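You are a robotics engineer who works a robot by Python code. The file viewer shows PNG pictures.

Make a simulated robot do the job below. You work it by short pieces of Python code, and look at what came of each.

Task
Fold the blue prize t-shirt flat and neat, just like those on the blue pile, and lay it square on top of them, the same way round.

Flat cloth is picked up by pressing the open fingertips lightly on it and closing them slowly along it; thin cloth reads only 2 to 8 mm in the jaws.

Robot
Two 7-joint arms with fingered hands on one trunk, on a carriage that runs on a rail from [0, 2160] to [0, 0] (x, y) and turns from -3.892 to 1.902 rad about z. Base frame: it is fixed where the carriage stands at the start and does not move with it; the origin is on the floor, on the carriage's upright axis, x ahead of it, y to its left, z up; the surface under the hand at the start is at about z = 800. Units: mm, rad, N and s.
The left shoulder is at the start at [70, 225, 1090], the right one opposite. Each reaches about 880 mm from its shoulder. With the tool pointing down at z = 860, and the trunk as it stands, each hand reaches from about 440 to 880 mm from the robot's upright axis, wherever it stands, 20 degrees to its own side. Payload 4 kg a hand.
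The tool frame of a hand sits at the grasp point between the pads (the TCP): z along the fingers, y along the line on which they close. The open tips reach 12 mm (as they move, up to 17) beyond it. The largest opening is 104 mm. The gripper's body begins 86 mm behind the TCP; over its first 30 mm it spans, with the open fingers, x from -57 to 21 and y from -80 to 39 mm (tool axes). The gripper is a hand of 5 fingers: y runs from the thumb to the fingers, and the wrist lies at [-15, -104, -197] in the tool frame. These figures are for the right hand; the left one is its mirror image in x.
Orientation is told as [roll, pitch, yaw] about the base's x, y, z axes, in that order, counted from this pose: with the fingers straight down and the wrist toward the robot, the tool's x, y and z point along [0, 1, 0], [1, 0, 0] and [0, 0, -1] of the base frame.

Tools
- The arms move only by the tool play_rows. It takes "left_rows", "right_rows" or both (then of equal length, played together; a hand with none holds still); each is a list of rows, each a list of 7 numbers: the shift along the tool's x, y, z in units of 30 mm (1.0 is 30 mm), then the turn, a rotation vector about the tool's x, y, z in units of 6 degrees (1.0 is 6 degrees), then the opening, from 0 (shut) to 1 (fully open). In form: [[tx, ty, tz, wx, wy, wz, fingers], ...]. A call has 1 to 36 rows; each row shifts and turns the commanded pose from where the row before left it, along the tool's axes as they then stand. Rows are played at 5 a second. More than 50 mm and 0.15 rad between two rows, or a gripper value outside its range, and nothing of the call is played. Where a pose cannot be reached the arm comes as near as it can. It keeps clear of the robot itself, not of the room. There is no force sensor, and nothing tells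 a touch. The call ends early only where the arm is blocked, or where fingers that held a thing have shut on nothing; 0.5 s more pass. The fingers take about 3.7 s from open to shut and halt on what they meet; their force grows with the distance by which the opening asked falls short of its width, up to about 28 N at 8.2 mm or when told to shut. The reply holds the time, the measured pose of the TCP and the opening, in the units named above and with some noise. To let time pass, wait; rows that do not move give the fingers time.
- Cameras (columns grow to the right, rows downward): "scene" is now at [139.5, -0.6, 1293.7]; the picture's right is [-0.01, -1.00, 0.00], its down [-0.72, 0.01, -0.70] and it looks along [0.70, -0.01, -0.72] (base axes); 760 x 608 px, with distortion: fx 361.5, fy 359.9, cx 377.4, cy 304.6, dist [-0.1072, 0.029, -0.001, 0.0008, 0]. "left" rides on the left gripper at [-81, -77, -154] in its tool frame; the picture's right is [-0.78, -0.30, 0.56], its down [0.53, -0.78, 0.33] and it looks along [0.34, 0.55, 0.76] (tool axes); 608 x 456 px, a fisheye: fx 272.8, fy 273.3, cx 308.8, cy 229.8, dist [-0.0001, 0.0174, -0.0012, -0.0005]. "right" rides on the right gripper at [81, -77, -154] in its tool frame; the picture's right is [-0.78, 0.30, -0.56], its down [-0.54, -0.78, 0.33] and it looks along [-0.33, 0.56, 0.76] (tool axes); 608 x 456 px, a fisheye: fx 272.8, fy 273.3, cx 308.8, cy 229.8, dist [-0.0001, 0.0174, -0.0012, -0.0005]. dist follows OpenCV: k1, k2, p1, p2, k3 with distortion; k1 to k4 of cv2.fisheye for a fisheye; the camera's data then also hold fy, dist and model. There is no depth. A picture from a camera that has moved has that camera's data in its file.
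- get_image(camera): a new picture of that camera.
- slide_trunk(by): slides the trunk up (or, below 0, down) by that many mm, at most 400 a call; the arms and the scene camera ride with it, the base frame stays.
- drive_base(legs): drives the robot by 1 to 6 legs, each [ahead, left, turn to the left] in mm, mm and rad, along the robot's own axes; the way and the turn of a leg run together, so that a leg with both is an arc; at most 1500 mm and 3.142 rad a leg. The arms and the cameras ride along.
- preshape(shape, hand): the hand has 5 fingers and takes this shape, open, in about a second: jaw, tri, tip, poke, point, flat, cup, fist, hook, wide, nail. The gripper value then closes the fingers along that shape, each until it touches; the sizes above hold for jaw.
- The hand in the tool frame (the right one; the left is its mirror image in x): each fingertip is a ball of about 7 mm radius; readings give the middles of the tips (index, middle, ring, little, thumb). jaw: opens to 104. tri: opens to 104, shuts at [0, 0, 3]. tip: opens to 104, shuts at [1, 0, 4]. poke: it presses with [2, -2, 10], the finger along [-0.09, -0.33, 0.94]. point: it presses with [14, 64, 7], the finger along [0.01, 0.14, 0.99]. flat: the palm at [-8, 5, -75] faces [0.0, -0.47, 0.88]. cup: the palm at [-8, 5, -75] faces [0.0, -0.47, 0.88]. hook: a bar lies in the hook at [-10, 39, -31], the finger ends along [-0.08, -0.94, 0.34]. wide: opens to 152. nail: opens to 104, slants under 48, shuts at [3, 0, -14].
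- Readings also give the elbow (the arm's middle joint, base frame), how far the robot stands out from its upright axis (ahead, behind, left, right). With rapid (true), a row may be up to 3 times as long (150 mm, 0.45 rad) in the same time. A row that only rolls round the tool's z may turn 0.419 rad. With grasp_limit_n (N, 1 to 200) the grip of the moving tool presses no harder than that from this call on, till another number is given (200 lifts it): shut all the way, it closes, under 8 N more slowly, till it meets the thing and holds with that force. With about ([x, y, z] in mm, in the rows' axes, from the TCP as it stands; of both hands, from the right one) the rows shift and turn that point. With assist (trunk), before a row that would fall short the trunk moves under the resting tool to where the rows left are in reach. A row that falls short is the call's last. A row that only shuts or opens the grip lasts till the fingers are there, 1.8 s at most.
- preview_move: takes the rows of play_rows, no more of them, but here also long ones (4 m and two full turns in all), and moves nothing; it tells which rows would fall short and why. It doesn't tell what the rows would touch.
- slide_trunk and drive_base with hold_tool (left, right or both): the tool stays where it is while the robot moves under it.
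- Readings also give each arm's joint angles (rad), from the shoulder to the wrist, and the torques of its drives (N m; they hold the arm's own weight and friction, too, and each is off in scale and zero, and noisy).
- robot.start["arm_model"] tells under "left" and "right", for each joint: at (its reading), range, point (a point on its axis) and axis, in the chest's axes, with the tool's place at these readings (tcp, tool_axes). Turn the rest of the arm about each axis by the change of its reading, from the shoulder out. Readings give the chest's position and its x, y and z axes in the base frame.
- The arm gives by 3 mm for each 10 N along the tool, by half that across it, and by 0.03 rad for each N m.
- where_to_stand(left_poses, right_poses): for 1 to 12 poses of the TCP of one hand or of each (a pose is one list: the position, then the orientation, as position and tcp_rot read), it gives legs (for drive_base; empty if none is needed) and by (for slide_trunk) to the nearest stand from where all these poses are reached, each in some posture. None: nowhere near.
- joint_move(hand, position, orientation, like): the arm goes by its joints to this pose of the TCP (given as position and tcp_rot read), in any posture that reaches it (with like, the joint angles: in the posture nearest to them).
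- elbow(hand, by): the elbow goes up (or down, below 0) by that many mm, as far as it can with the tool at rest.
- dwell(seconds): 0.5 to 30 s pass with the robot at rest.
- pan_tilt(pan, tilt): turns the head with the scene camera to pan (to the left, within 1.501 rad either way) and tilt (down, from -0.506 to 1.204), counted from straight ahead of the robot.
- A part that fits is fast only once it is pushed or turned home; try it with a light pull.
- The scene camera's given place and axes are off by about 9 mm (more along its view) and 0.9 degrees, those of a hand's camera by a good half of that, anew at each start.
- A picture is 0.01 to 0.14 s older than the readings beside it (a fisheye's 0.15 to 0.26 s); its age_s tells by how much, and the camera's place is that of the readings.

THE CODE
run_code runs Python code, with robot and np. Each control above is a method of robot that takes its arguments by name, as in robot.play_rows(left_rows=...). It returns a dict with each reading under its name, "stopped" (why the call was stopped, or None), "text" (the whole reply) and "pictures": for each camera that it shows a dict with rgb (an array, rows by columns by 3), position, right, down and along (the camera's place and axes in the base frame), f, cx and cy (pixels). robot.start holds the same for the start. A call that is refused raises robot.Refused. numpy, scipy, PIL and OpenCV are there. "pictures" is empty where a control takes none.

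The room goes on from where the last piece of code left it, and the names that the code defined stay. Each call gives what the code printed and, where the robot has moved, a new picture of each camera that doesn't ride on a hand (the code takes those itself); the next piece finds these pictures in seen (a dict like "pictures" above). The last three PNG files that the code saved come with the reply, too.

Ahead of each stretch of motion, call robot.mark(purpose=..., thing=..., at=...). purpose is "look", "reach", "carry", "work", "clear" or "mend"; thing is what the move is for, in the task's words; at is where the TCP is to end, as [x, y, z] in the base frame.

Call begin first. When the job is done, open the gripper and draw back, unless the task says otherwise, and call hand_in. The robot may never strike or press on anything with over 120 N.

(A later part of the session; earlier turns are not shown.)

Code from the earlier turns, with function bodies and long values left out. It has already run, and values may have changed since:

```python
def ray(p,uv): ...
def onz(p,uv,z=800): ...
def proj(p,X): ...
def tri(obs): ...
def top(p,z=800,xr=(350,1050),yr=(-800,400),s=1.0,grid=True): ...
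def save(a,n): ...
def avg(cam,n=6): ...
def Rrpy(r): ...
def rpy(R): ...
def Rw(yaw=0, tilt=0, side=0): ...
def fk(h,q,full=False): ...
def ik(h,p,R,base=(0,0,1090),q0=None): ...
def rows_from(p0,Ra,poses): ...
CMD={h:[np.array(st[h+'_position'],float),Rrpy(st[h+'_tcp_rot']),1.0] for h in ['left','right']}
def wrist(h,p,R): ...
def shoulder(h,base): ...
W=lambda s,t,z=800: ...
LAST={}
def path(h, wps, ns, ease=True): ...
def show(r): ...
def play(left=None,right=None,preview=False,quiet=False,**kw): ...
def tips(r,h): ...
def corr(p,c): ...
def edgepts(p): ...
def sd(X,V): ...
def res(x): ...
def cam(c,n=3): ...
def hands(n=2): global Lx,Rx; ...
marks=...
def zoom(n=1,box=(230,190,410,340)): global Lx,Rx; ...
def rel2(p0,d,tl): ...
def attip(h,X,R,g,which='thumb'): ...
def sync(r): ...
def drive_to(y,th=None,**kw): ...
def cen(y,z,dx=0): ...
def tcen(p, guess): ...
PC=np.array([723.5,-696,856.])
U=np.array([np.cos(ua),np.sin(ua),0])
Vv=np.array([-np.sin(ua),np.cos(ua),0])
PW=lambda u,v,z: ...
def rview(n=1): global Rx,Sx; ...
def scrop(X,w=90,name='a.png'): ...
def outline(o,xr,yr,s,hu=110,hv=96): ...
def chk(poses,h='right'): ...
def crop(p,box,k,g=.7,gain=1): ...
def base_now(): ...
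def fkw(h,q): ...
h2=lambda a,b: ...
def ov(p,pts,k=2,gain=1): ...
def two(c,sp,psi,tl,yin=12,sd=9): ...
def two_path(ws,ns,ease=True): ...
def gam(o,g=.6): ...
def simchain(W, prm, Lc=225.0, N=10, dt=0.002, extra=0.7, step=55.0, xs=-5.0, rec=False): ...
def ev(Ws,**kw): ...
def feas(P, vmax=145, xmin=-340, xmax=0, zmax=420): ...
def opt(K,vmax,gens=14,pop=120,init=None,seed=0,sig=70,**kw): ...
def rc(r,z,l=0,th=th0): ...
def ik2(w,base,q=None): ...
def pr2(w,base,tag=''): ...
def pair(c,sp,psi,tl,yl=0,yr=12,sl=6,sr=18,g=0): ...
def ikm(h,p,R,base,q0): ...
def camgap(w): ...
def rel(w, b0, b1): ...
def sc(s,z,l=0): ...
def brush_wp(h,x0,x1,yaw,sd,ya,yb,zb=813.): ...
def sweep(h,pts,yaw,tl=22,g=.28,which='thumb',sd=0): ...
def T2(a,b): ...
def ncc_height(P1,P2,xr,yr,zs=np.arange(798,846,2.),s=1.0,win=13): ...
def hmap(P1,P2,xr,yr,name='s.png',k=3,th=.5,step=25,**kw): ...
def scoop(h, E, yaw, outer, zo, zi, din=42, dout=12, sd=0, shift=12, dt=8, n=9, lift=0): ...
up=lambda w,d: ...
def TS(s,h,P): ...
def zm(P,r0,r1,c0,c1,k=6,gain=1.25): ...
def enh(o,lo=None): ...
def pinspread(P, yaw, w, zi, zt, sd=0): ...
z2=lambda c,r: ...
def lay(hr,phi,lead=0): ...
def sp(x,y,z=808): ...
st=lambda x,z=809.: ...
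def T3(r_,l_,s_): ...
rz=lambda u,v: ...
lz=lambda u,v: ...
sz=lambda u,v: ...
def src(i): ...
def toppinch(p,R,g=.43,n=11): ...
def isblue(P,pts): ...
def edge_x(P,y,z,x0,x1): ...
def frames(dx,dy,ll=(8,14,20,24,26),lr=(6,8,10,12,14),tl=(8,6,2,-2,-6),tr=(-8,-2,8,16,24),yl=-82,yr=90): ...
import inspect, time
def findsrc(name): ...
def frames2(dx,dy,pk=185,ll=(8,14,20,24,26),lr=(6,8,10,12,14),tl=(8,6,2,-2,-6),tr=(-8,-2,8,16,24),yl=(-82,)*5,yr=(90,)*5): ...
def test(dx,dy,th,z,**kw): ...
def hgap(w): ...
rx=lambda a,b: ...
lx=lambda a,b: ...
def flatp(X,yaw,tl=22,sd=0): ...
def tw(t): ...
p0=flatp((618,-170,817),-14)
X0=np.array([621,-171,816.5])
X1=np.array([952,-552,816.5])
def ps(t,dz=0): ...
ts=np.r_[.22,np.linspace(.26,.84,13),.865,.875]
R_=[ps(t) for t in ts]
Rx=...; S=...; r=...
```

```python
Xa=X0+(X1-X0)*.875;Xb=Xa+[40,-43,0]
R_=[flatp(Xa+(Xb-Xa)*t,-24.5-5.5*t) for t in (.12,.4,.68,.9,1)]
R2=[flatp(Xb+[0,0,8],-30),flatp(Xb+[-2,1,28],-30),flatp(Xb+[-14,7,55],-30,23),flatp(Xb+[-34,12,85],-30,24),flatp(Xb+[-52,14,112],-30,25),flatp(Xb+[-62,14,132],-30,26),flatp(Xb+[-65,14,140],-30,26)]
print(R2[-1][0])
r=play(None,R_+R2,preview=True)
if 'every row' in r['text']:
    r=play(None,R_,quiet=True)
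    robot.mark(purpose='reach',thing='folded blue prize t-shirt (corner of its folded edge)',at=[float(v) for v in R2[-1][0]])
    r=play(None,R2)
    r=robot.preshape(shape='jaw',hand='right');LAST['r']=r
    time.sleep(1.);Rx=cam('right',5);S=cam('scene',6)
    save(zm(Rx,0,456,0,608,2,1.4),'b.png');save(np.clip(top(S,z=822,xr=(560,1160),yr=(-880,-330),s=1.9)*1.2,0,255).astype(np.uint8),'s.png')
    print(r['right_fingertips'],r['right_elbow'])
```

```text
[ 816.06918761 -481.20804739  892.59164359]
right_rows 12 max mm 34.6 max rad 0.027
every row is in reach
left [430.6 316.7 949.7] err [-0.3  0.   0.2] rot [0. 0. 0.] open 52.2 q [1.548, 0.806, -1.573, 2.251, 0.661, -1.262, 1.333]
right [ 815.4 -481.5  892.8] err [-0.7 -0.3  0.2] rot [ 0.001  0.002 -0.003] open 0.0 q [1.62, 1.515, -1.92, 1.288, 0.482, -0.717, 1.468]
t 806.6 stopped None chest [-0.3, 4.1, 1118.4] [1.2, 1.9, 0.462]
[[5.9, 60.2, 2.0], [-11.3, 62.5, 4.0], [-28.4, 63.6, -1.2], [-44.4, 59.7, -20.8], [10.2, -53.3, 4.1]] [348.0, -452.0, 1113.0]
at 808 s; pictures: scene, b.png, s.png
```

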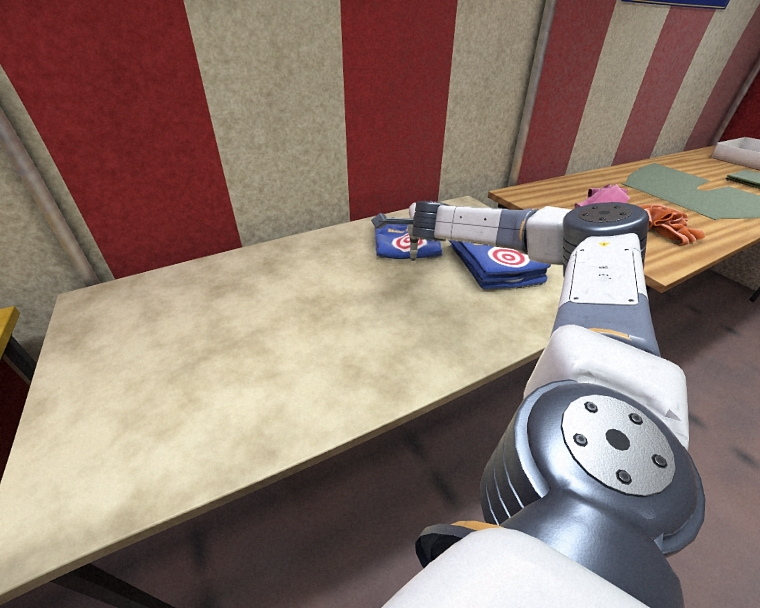

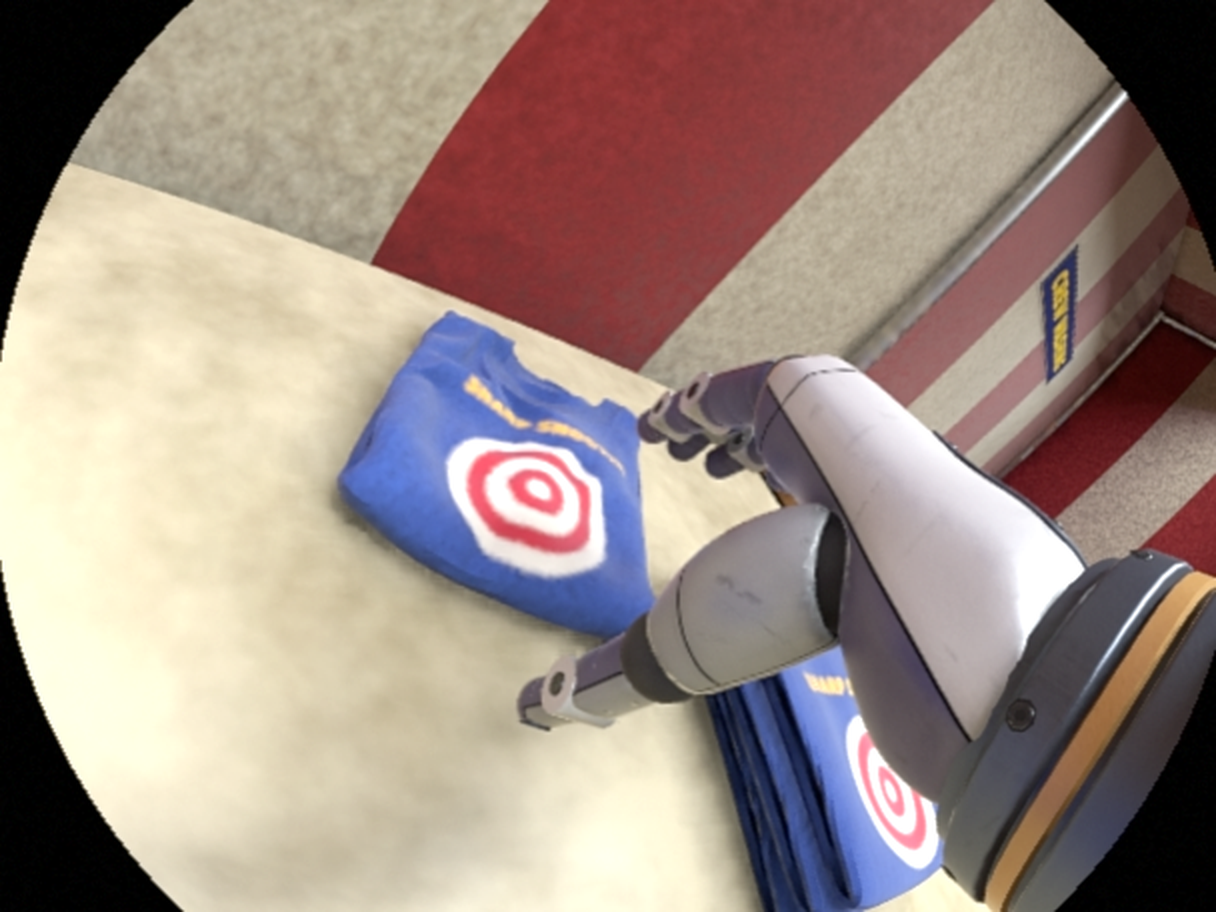

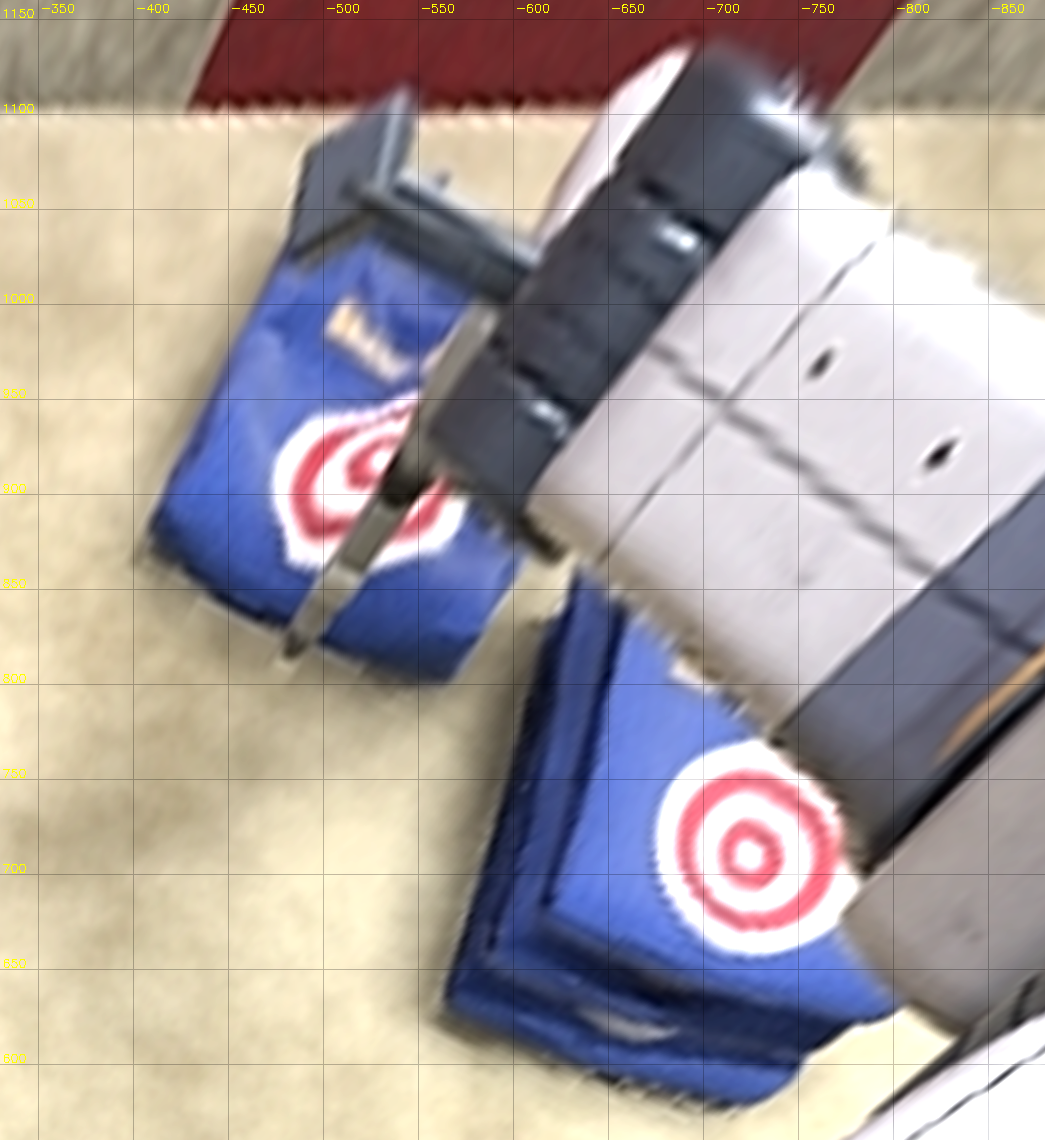

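```python
CMD['right'][2]=1.
yw=-27;fu=np.array([np.cos(np.radians(yw)),np.sin(np.radians(yw)),0]);fv=np.array([-fu[1],fu[0],0])
N0=np.array([826,-558,0.])
st=attip('right',N0-13*fu+[0,0,807.5],Rw(yw,25,-4),.48)
print(st[0])
TJ=np.array([[6,0,4],[-11,0,4],[-28,0,0],[-43,2,-12.]])
def fing(w): 
    y=w[2]*52+7.5;return w[0]+(TJ+[0,y,0])@w[1].T
print(fing(st).round(1))
R_=path('right',[(st[0]+[-6,8,48],st[1],.6),up(st,(-3,2,30))],[7,3])
r=play(None,R_,preview=True)
if 'every row' in r['text']:
    robot.mark(purpose='reach',thing='folded blue prize t-shirt (corner of its folded edge)',at=[float(v) for v in st[0]])
    r=play(None,R_)
    time.sleep(.7);Rx0=Rx;Rx=cam('right',6);S=cam('scene',6)
    save(zm(Rx,0,456,0,608,2,1.4),'b.png')
    xr=(740,960);yr=(-680,-420);tp=tips(r,'right');print(tp.round(1))
    save(np.hstack([marks(np.clip(top(P,z=815,xr=xr,yr=yr,s=2.4)*g_,0,255).astype(np.uint8),tp,xr,yr,2.4) for P,g_ in [(Rx0,1.5),(Rx,1.5),(S,1.25)]]),'s.png')
```

```text
[ 839.59730531 -564.69330454  823.93048898]
[[ 870.1 -573.8  833.7]
 [ 861.9 -588.7  834.7]
 [ 852.4 -602.6  839.4]
 [ 842.7 -613.5  852.1]]
right_rows 10 max mm 16.9 max rad 0.012
every row is in reach
left [430.9 316.6 949.6] err [ 0.  -0.1  0.1] rot [0.002 0.    0.001] open 52.2 q [1.548, 0.806, -1.573, 2.251, 0.661, -1.262, 1.333]
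right [ 836.4 -563.4  854. ] err [-0.2 -0.7  0.1] rot [-0.003 -0.002  0.   ] open 47.6 q [1.457, 1.384, -1.957, 0.853, 0.675, -0.38, 1.321]
t 810.3 stopped None chest [0.0, 4.1, 1118.4] [1.2, 1.9, 0.462]
[[ 863.5 -570.9  861.8]
 [ 857.4 -586.9  864.8]
 [ 850.1 -600.5  870.1]
 [ 846.3 -615.7  886.1]
 [ 812.  -552.3  838.1]]
at 810 s; pictures: scene, b.png, s.png
```

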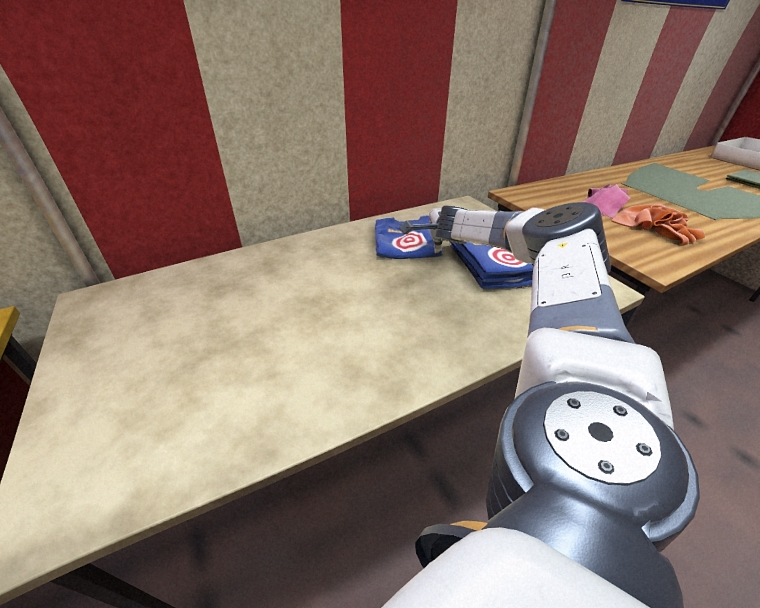

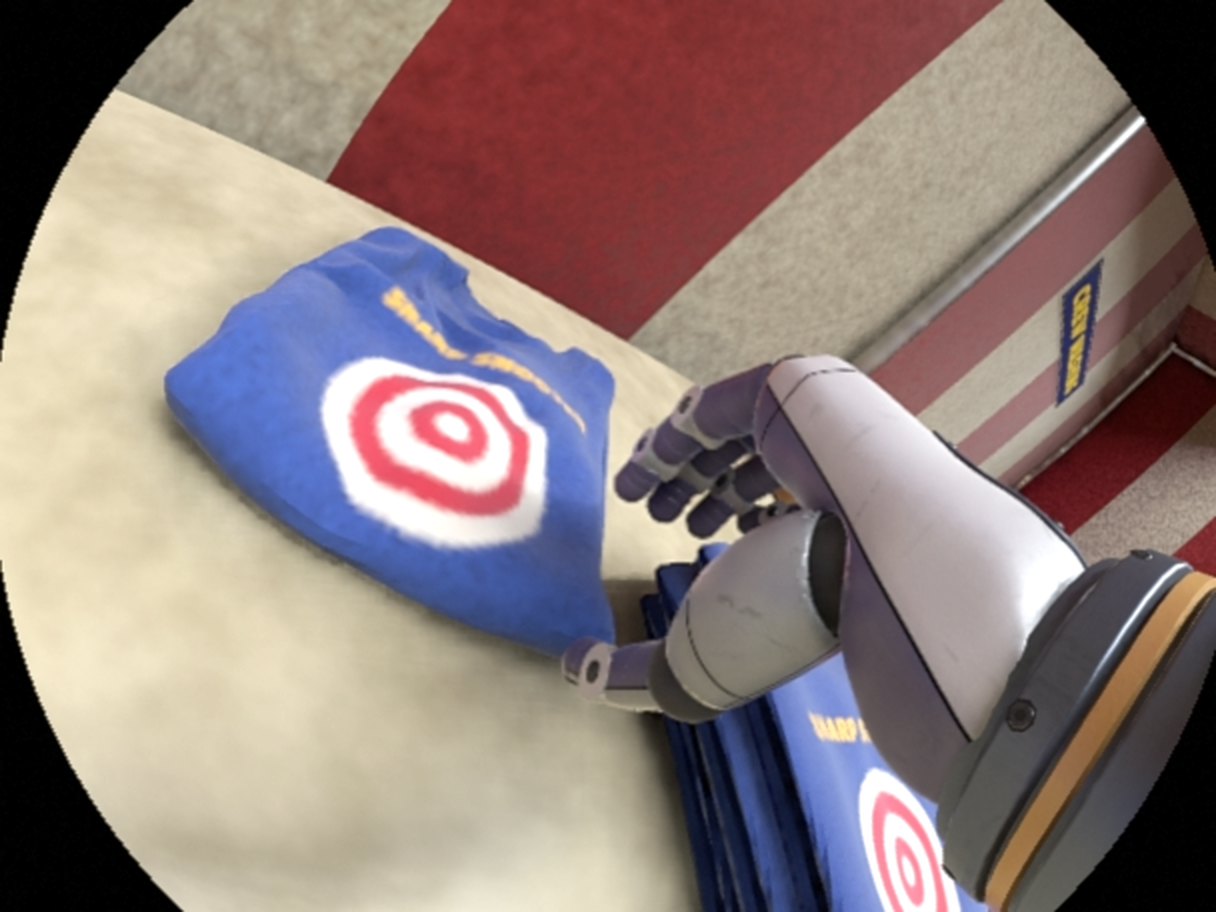

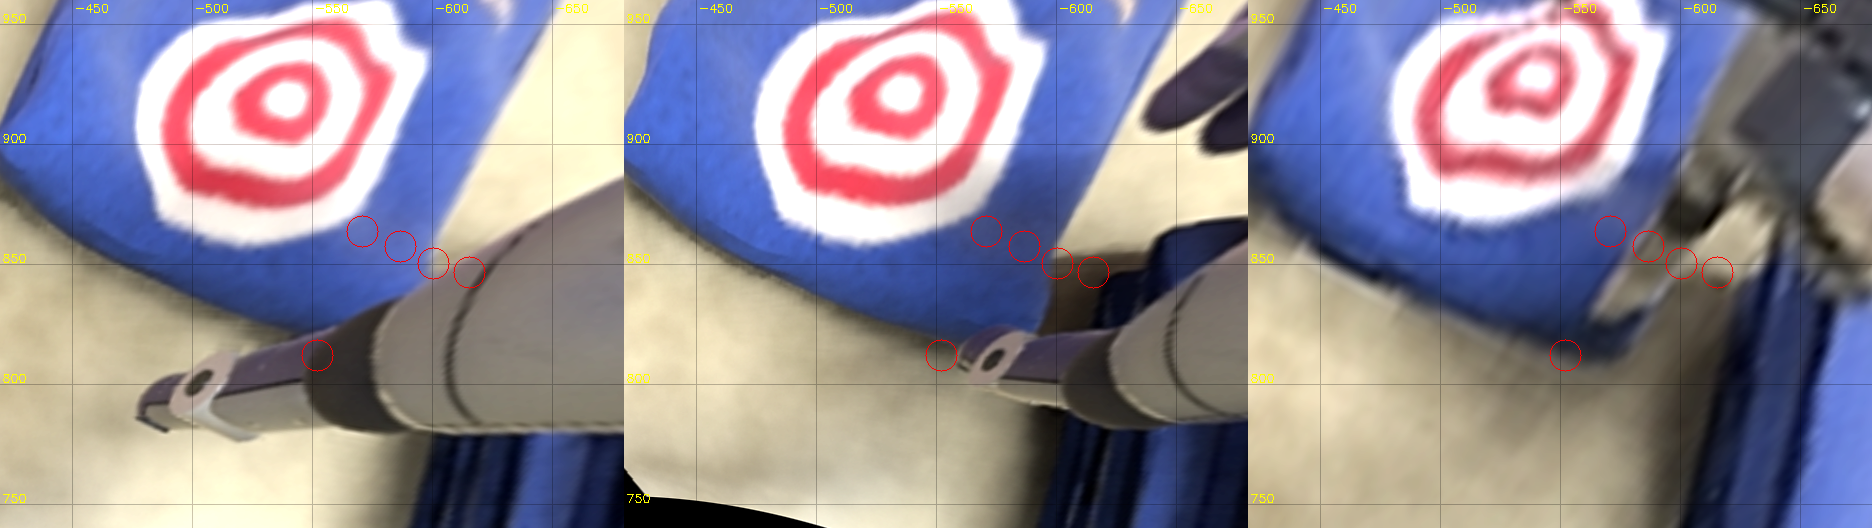

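```python
N1=np.array([825,-556,0.])+4*fv
def gp(s,w,tl,z=808.3): return attip('right',N1+s*fu+[0,0,z],Rw(yw,tl,-4),max(0,(w-15)/104))
st=gp(-14,57,26)
WR=[gp(-2,43,24),gp(9,30,27),gp(20,15,32,809)]
Ra=path('right',[up(st,(0,0,12)),st],[3,2],ease=False)
sv=list(CMD['right']);CMD['right']=list(st);Rc=path('right',WR,[4,4,4],ease=False);Rc.append(Rc[-1]);CMD['right']=sv
print(fing(st).round(1),fing(Rc[-1]).round(1))
r=play(None,Ra+Rc,preview=True)
if 'every row' in r['text']:
    r=play(None,Ra);print(tips(r,'right').round(1))
    time.sleep(.5);Rx=cam('right',4);save(zm(Rx,170,400,170,420,4,1.7),'a.png')
```

```text
[[ 863.2 -564.3  832. ]
 [ 855.1 -579.2  833.1]
 [ 845.5 -593.1  837.7]
 [ 835.6 -603.9  850.3]] [[ 859.3 -562.4  815.7]
 [ 851.1 -577.2  816.8]
 [ 841.  -590.8  821.1]
 [ 830.  -601.   833.2]]
right_rows 18 max mm 6.8 max rad 0.022
every row is in reach
left [430.4 316.9 949.9] err [-0.5  0.2  0.4] rot [0. 0. 0.] open 52.2 q [1.55, 0.806, -1.571, 2.251, 0.663, -1.262, 1.332]
right [ 835.4 -557.   824.4] err [-0.7 -0.1  0.9] rot [-0.     0.004  0.   ] open 42.6 q [1.408, 1.342, -2.028, 0.831, 0.524, -0.349, 1.573]
t 811.8 stopped None chest [-0.7, 4.4, 1117.6] [1.2, 1.9, 0.462]
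[[ 862.5 -564.3  832.9]
 [ 854.7 -579.5  833.7]
 [ 845.4 -592.4  838.4]
 [ 835.1 -602.6  851.1]
 [ 814.7 -545.9  809.6]]
at 812 s; pictures: scene, a.png
```

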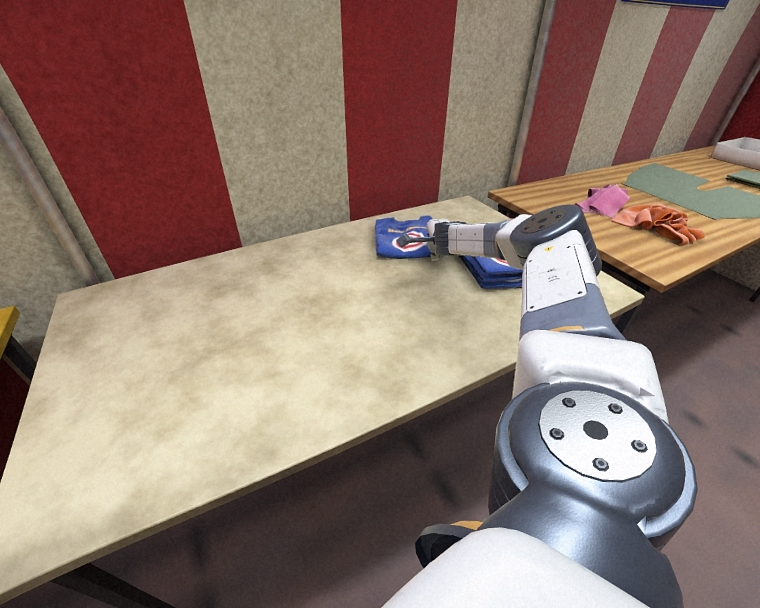

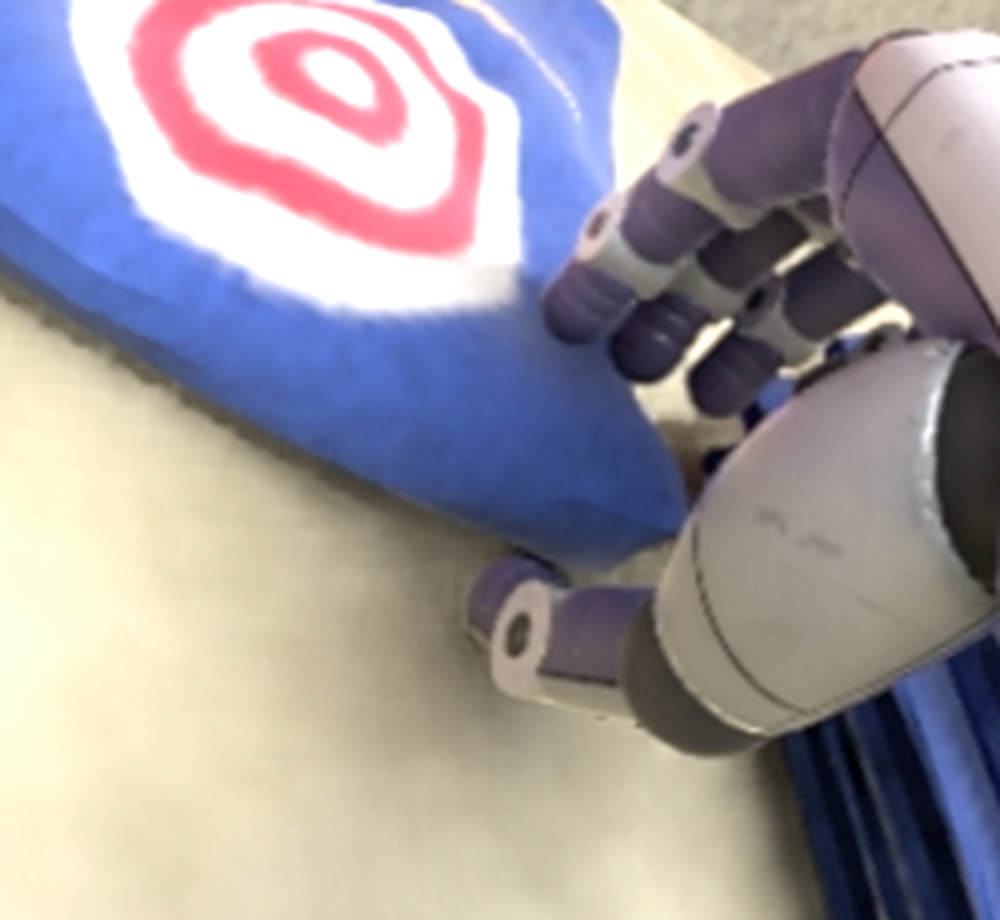

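```python
N1=N1+3*fv
WR=[gp(-3,43,23),gp(9,30,26),gp(20,15,31,809)]
Rc=path('right',WR,[4,4,4],ease=False);Rc.append(Rc[-1])
robot.mark(purpose='work',thing='folded blue prize t-shirt (grip its folded edge)',at=[float(v) for v in Rc[-1][0]])
r=play(None,Rc,grasp_limit_n=18);print(tips(r,'right').round(1),r['right_fingertips'])
time.sleep(.6);Rx=cam('right',5);S=cam('scene',5);save(zm(Rx,170,400,170,420,4,1.7),'a.png');save(zm(Rx,0,456,0,608,2,1.4),'b.png')
```

```text
left [430.4 317.1 949.6] err [-0.5  0.4  0.1] rot [0. 0. 0.] open 52.2 q [1.55, 0.806, -1.571, 2.251, 0.663, -1.262, 1.332]
right [ 850.2 -559.9  817. ] err [-0.2  1.   1.6] rot [-0.  0.  0.] open 12.2 q [1.239, 1.286, -1.89, 0.742, 0.202, -0.337, 1.894]
t 814.9 stopped None chest [-0.6, 4.6, 1117.6] [1.2, 1.9, 0.462]
[[ 865.4 -561.4  820.2]
 [ 857.4 -576.3  821.7]
 [ 844.4 -587.5  821.9]
 [ 832.6 -596.9  834.6]
 [ 847.4 -556.9  814.5]] [[5.9, 13.8, 4.2], [-11.1, 14.3, 3.9], [-27.2, 8.8, 1.5], [-41.9, 10.0, -11.6], [1.4, -4.6, 0.1]]
at 815 s; pictures: scene, a.png, b.png
```

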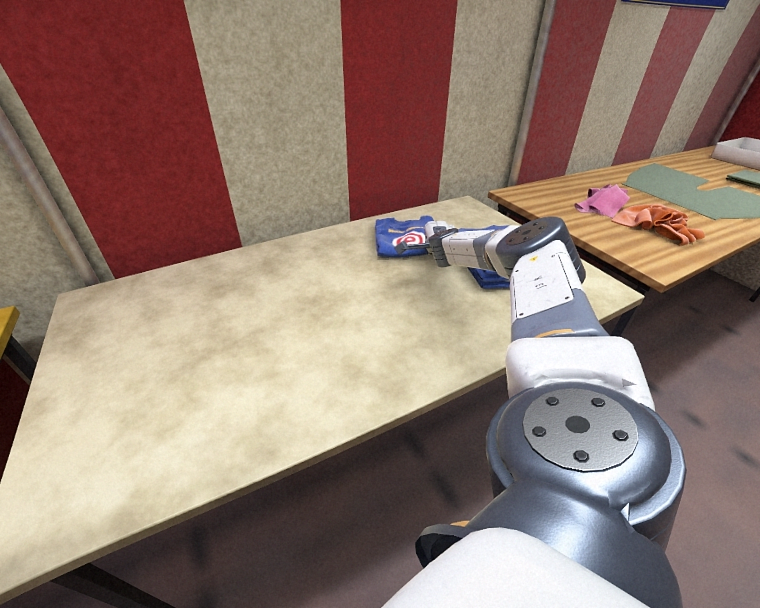

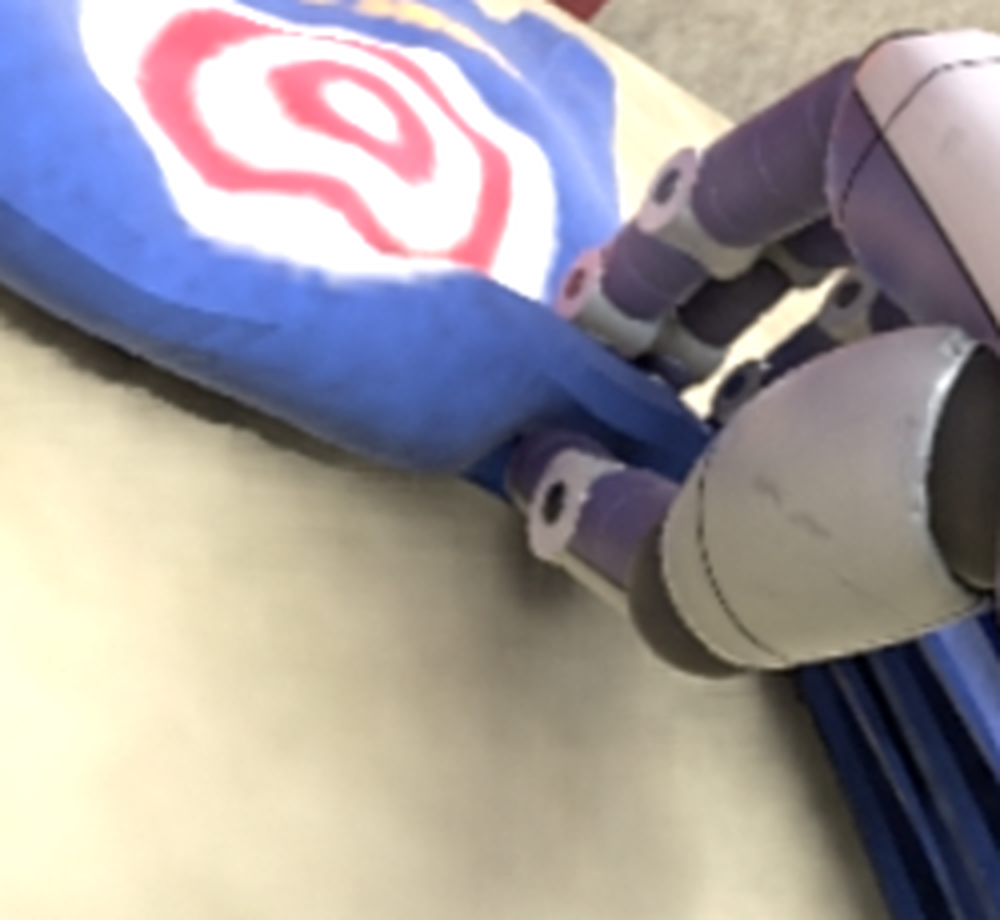

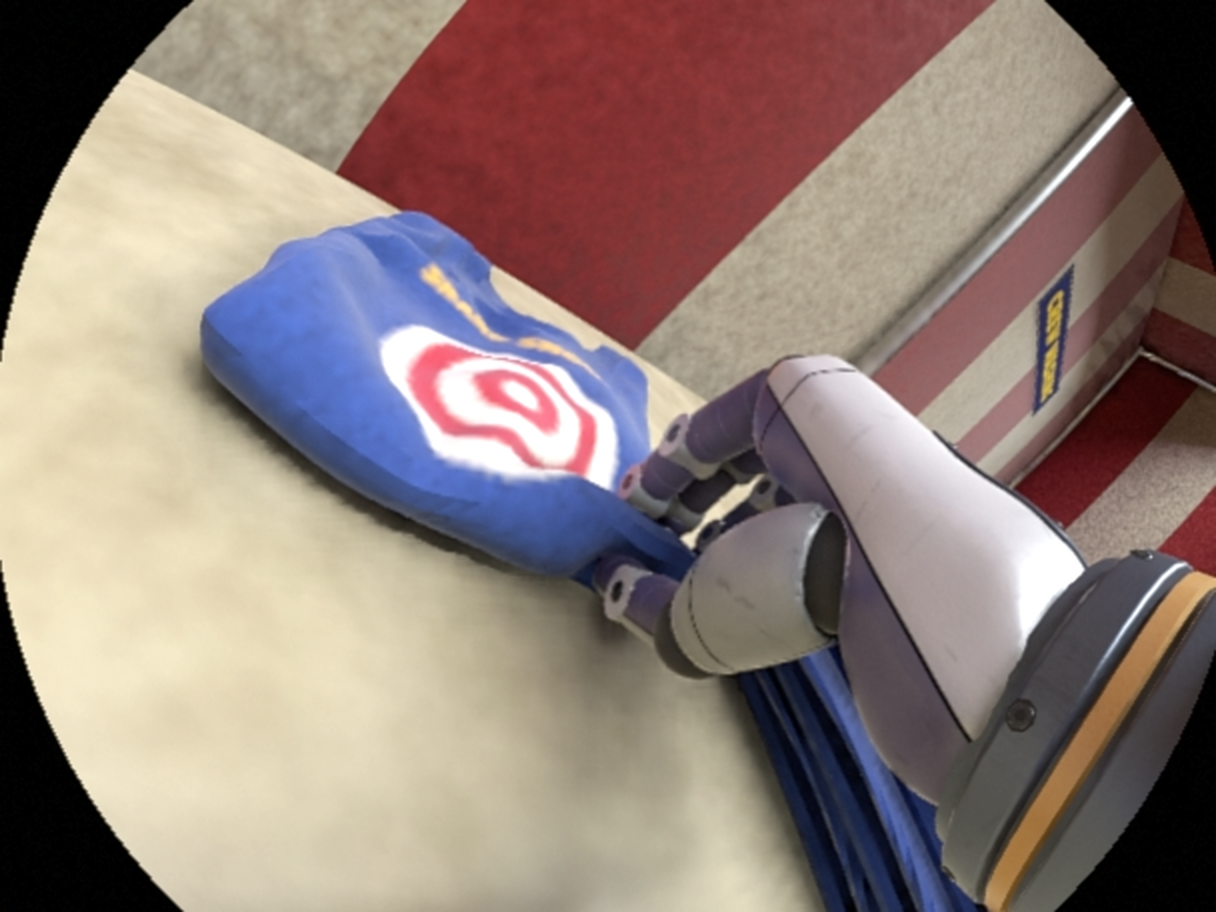

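```python
WR=[((850,-560,845),Rw(-27,34,-4),0),((848,-566,880),Rw(-26,38,-4),0),((843,-585,900),Rw(-25,40,-4),0)]
R_=path('right',WR,[3,3,3])
r=play(None,R_,preview=True)
if 'every row' in r['text']:
    robot.mark(purpose='carry',thing='folded blue prize t-shirt (onto the blue pile)',at=[float(v) for v in PW(-92,-68,878)])
    r=play(None,R_,grasp_limit_n=18);print(r['right_fingertips'])
    time.sleep(.6);Rx=cam('right',5);S=cam('scene',5);save(zm(Rx,0,456,0,608,2,1.4),'b.png');save(zm(S,185,300,360,560,7,1.25),'s.png')
```

```text
right_rows 9 max mm 15.3 max rad 0.029
every row is in reach
left [430.9 316.6 949.6] err [ 0.  -0.1  0.1] rot [0.002 0.    0.001] open 52.2 q [1.55, 0.806, -1.571, 2.251, 0.663, -1.262, 1.332]
right [ 842.6 -585.4  900.2] err [-0.4 -0.4  0.2] rot [-0.003 -0.001 -0.002] open 11.9 q [1.292, 1.464, -1.752, 0.93, -0.091, -0.391, 1.981]
t 817.3 stopped None chest [-0.0, 4.1, 1117.6] [1.2, 1.9, 0.462]
[[5.9, 13.8, 4.2], [-11.1, 14.3, 3.9], [-27.2, 8.8, 1.5], [-41.9, 10.0, -11.6], [1.4, -4.6, 0.1]]
at 818 s; pictures: scene, b.png, s.png
```

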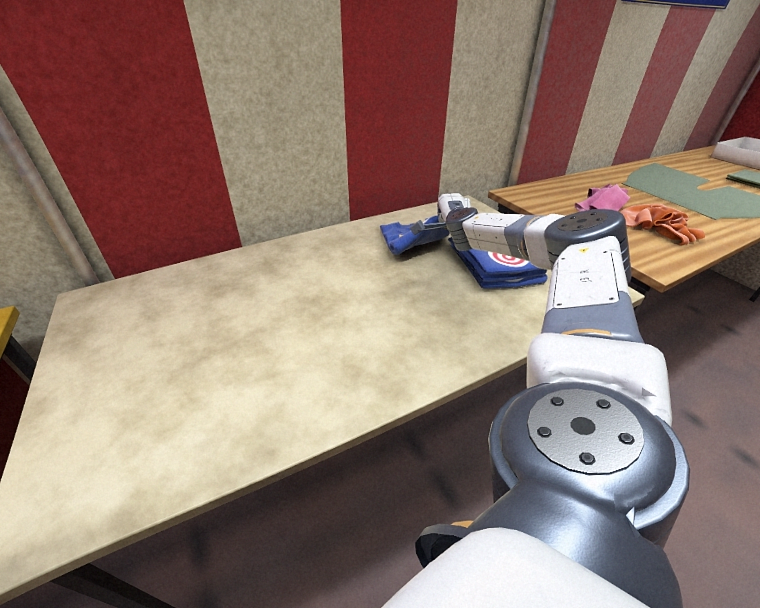

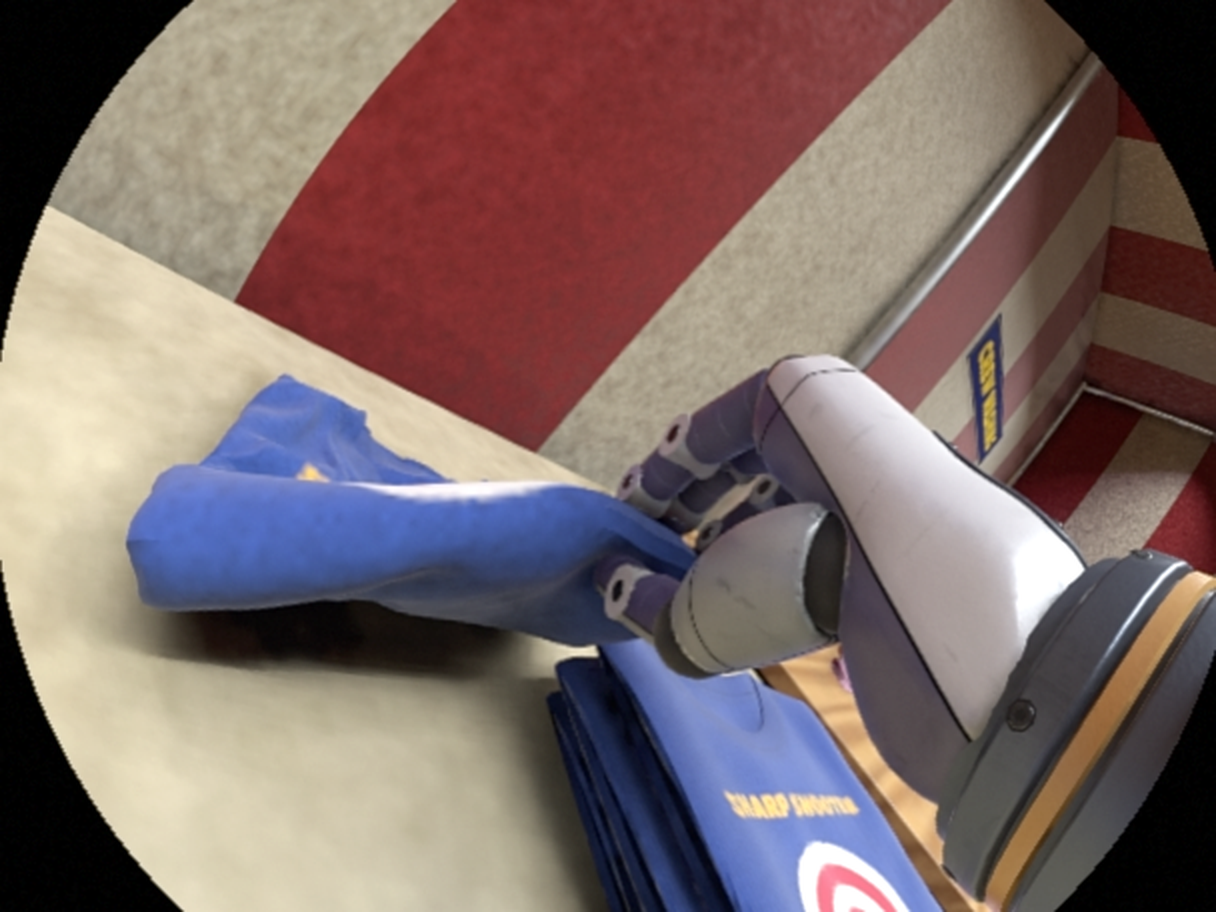

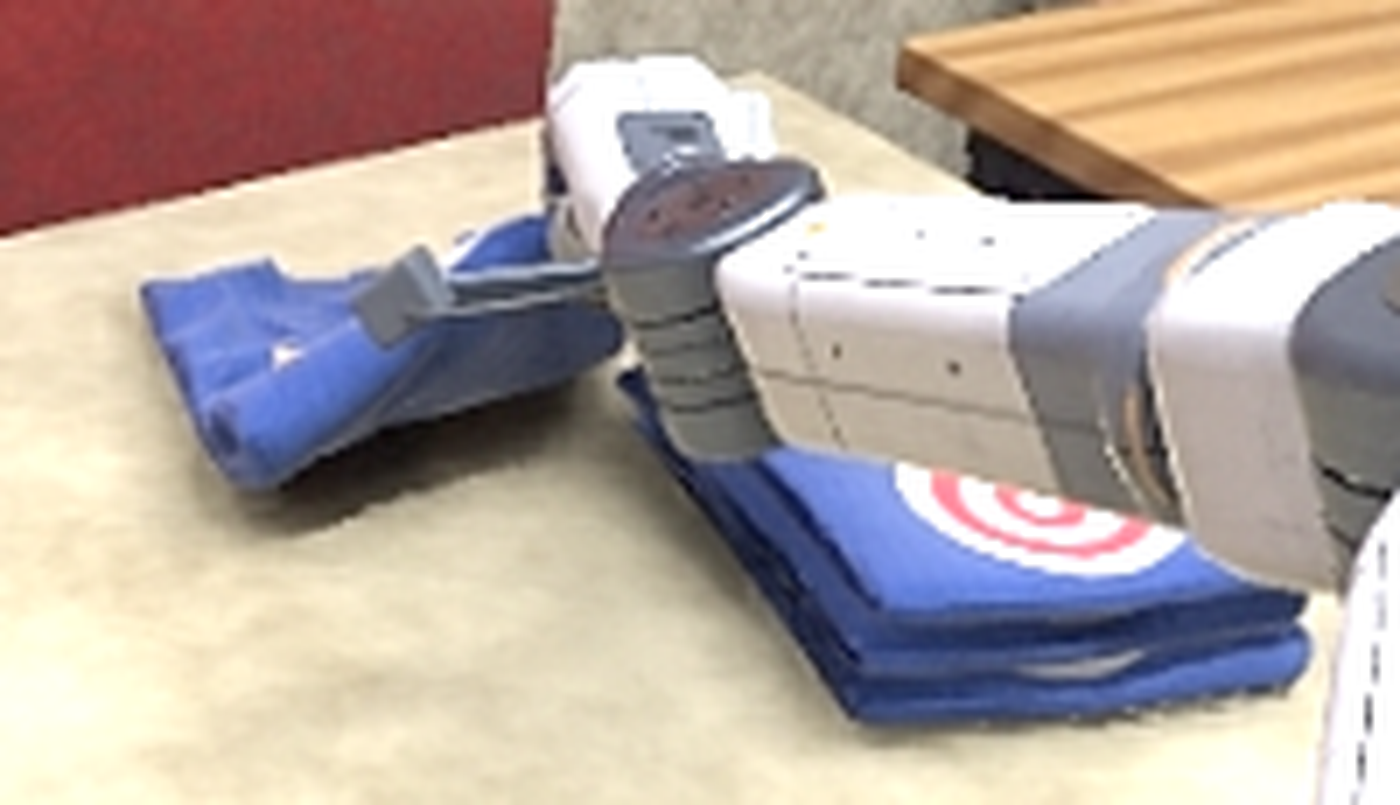

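```python
Lx=cam('left',8);print(proj(Lx,[[880,-520,850],[723,-696,856]]))
u,v=proj(Lx,[[850,-580,850]])[0]
save(zm(Lx,0,456,0,608,2,1.3),'b.png')
r0_=int(np.clip(v-50,0,356));c0_=int(np.clip(u-60,0,488));save(zm(Lx,r0_,r0_+100,c0_,c0_+120,10,1.4),'a.png')
sc=lambda a,b:(360+a/7,185+b/7);rc=lambda a,b:(a/2,b/2)
for n,a_,b_ in [('BL bottom',(150,605),(255,487)),('BL top',(160,470),(210,405)),('TL',(287,376),(142,287)),('neck',(365,412),(272,262)),('BR low',(580,645),(622,335)),('pile mid corner',(557,661),(617,378))]:
    print(n,T3(rc(*a_),None,sc(*b_)))
```

```text
[[624.90933214 -23.74641037]
 [708.99588724 -20.67510405]]
BL bottom (array([ 852.6, -454.4,  824.5]), array([1.3, 1.3]))
BL top (array([ 880.7, -448.6,  848.7]), array([0.2, 0.2]))
TL (array([1055.8, -513. ,  806.2]), array([1.3, 1.3]))
neck (array([1005.6, -550.8,  831.5]), array([0.6, 0.6]))
BR low (array([ 850.4, -622.1,  848.4]), array([2.9, 2.9]))
pile mid corner (array([ 855.7, -627.4,  827.1]), array([0.6, 0.6]))
at 818 s; pictures: b.png, a.png
```

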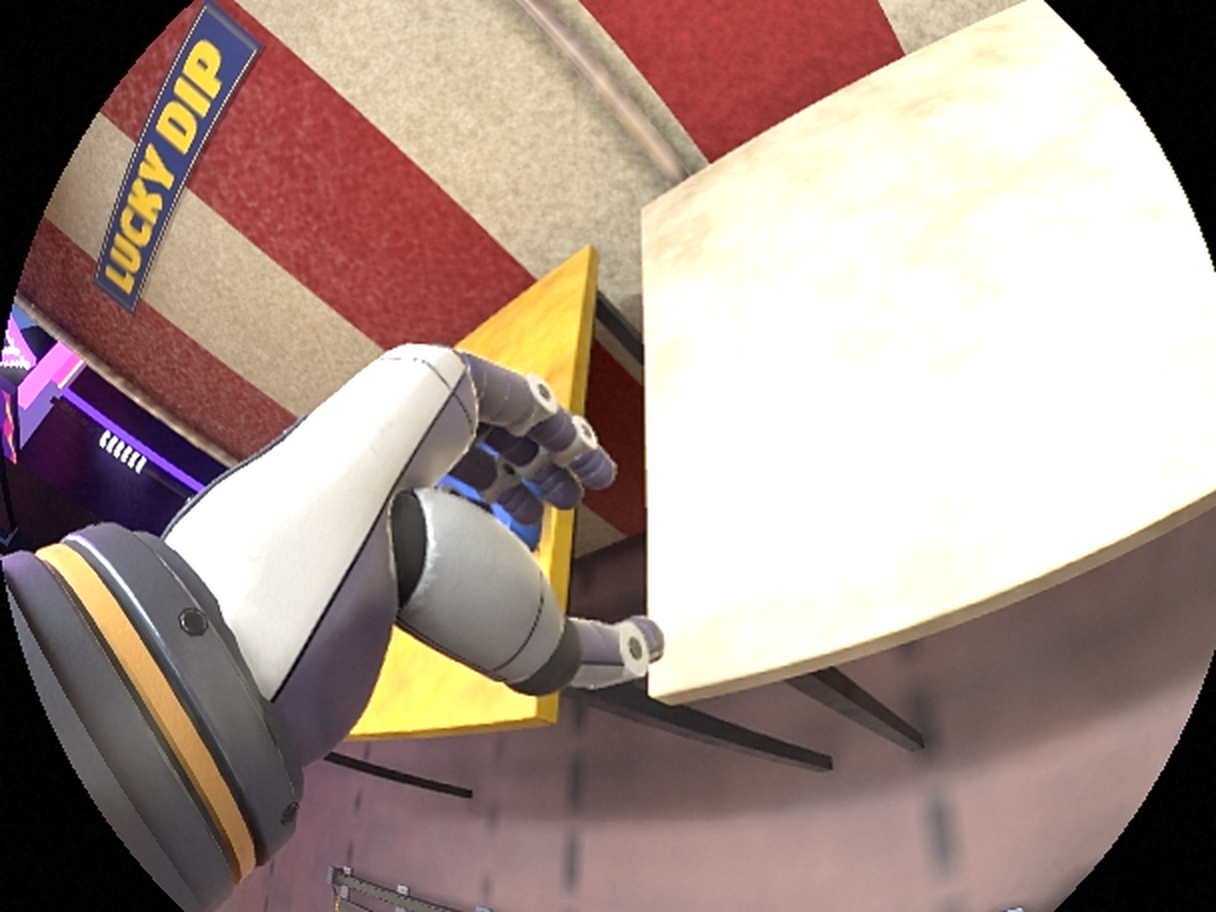

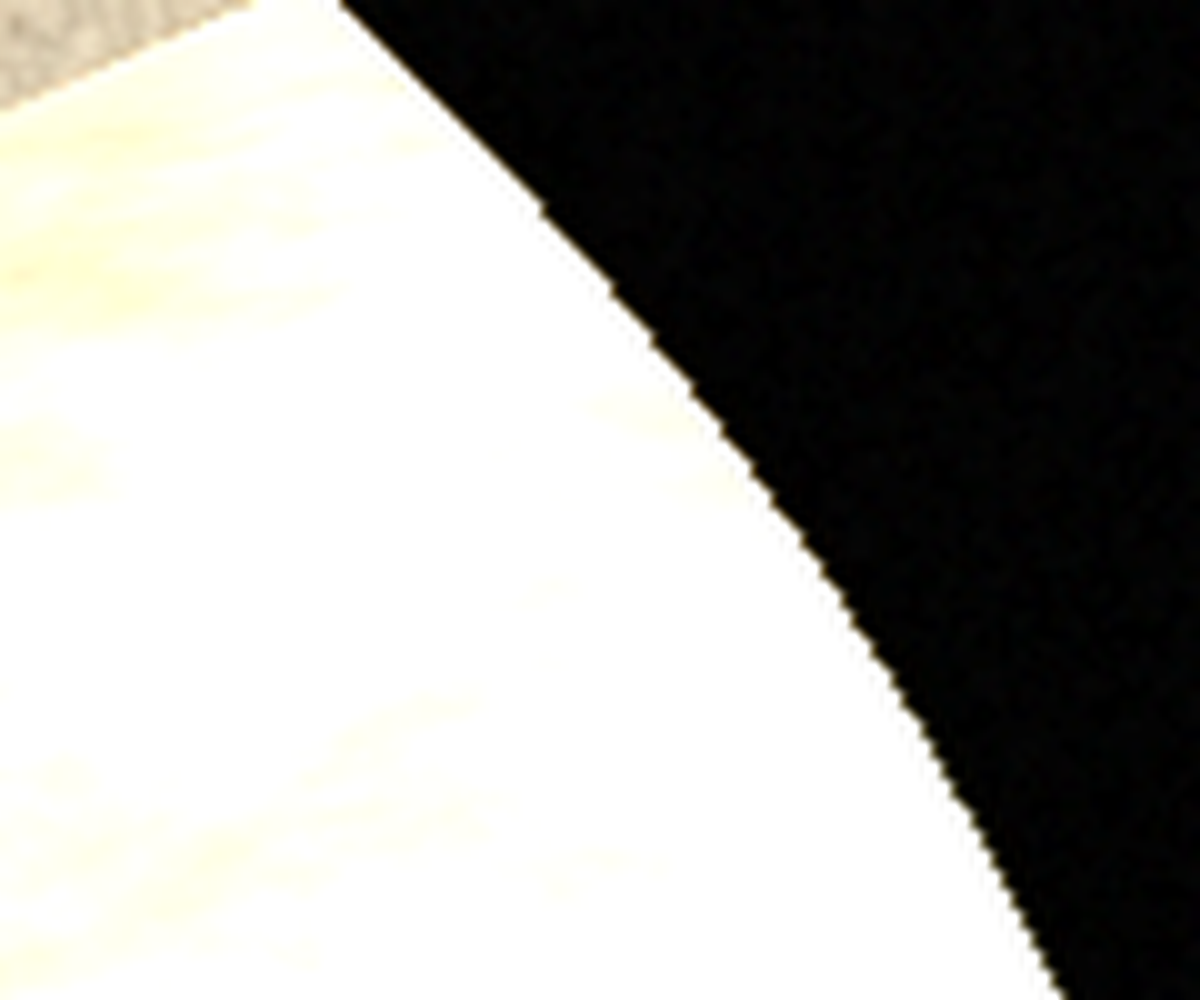

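```python
def uv(X): d=np.array(X)[:2]-PC[:2];return np.array([d@U[:2],d@Vv[:2]]).round(1)
print(uv(CMD['right'][0]))
WR=[(PW(89,122,914),Rw(-24,41,0),0),(PW(84,92,917),Rw(-23,42,5),0),(PW(72,58,914),Rw(-22,43,7),0)]
R_=path('right',WR,[2,3,3])
r=play(None,R_,preview=True)
if 'every row' in r['text']:
    r=play(None,R_,grasp_limit_n=18);print(r['right_fingertips'])
    time.sleep(.6);Rx=cam('right',5);S=cam('scene',5);save(zm(Rx,0,456,0,608,2,1.4),'b.png');save(zm(S,185,300,360,560,7,1.25),'s.png')
```

```text
[ 89.8 136.1]
right_rows 8 max mm 14.2 max rad 0.045
every row is in reach
left [431.  316.5 949.5] err [ 0.1 -0.2  0. ] rot [0.002 0.    0.001] open 52.2 q [1.548, 0.806, -1.573, 2.251, 0.66, -1.262, 1.333]
right [ 806.5 -656.9  913.5] err [-0.7 -0.2 -0.5] rot [-0.002  0.    -0.002] open 11.9 q [0.007, 1.264, 0.262, 0.641, -0.782, 0.215, 2.021]
t 822.0 stopped None chest [0.1, 4.0, 1118.5] [1.2, 1.9, 0.462]
[[5.9, 13.8, 4.2], [-11.1, 14.3, 3.9], [-27.2, 8.8, 1.5], [-41.9, 10.0, -11.6], [1.4, -4.6, 0.1]]
at 822 s; pictures: scene, b.png, s.png
```

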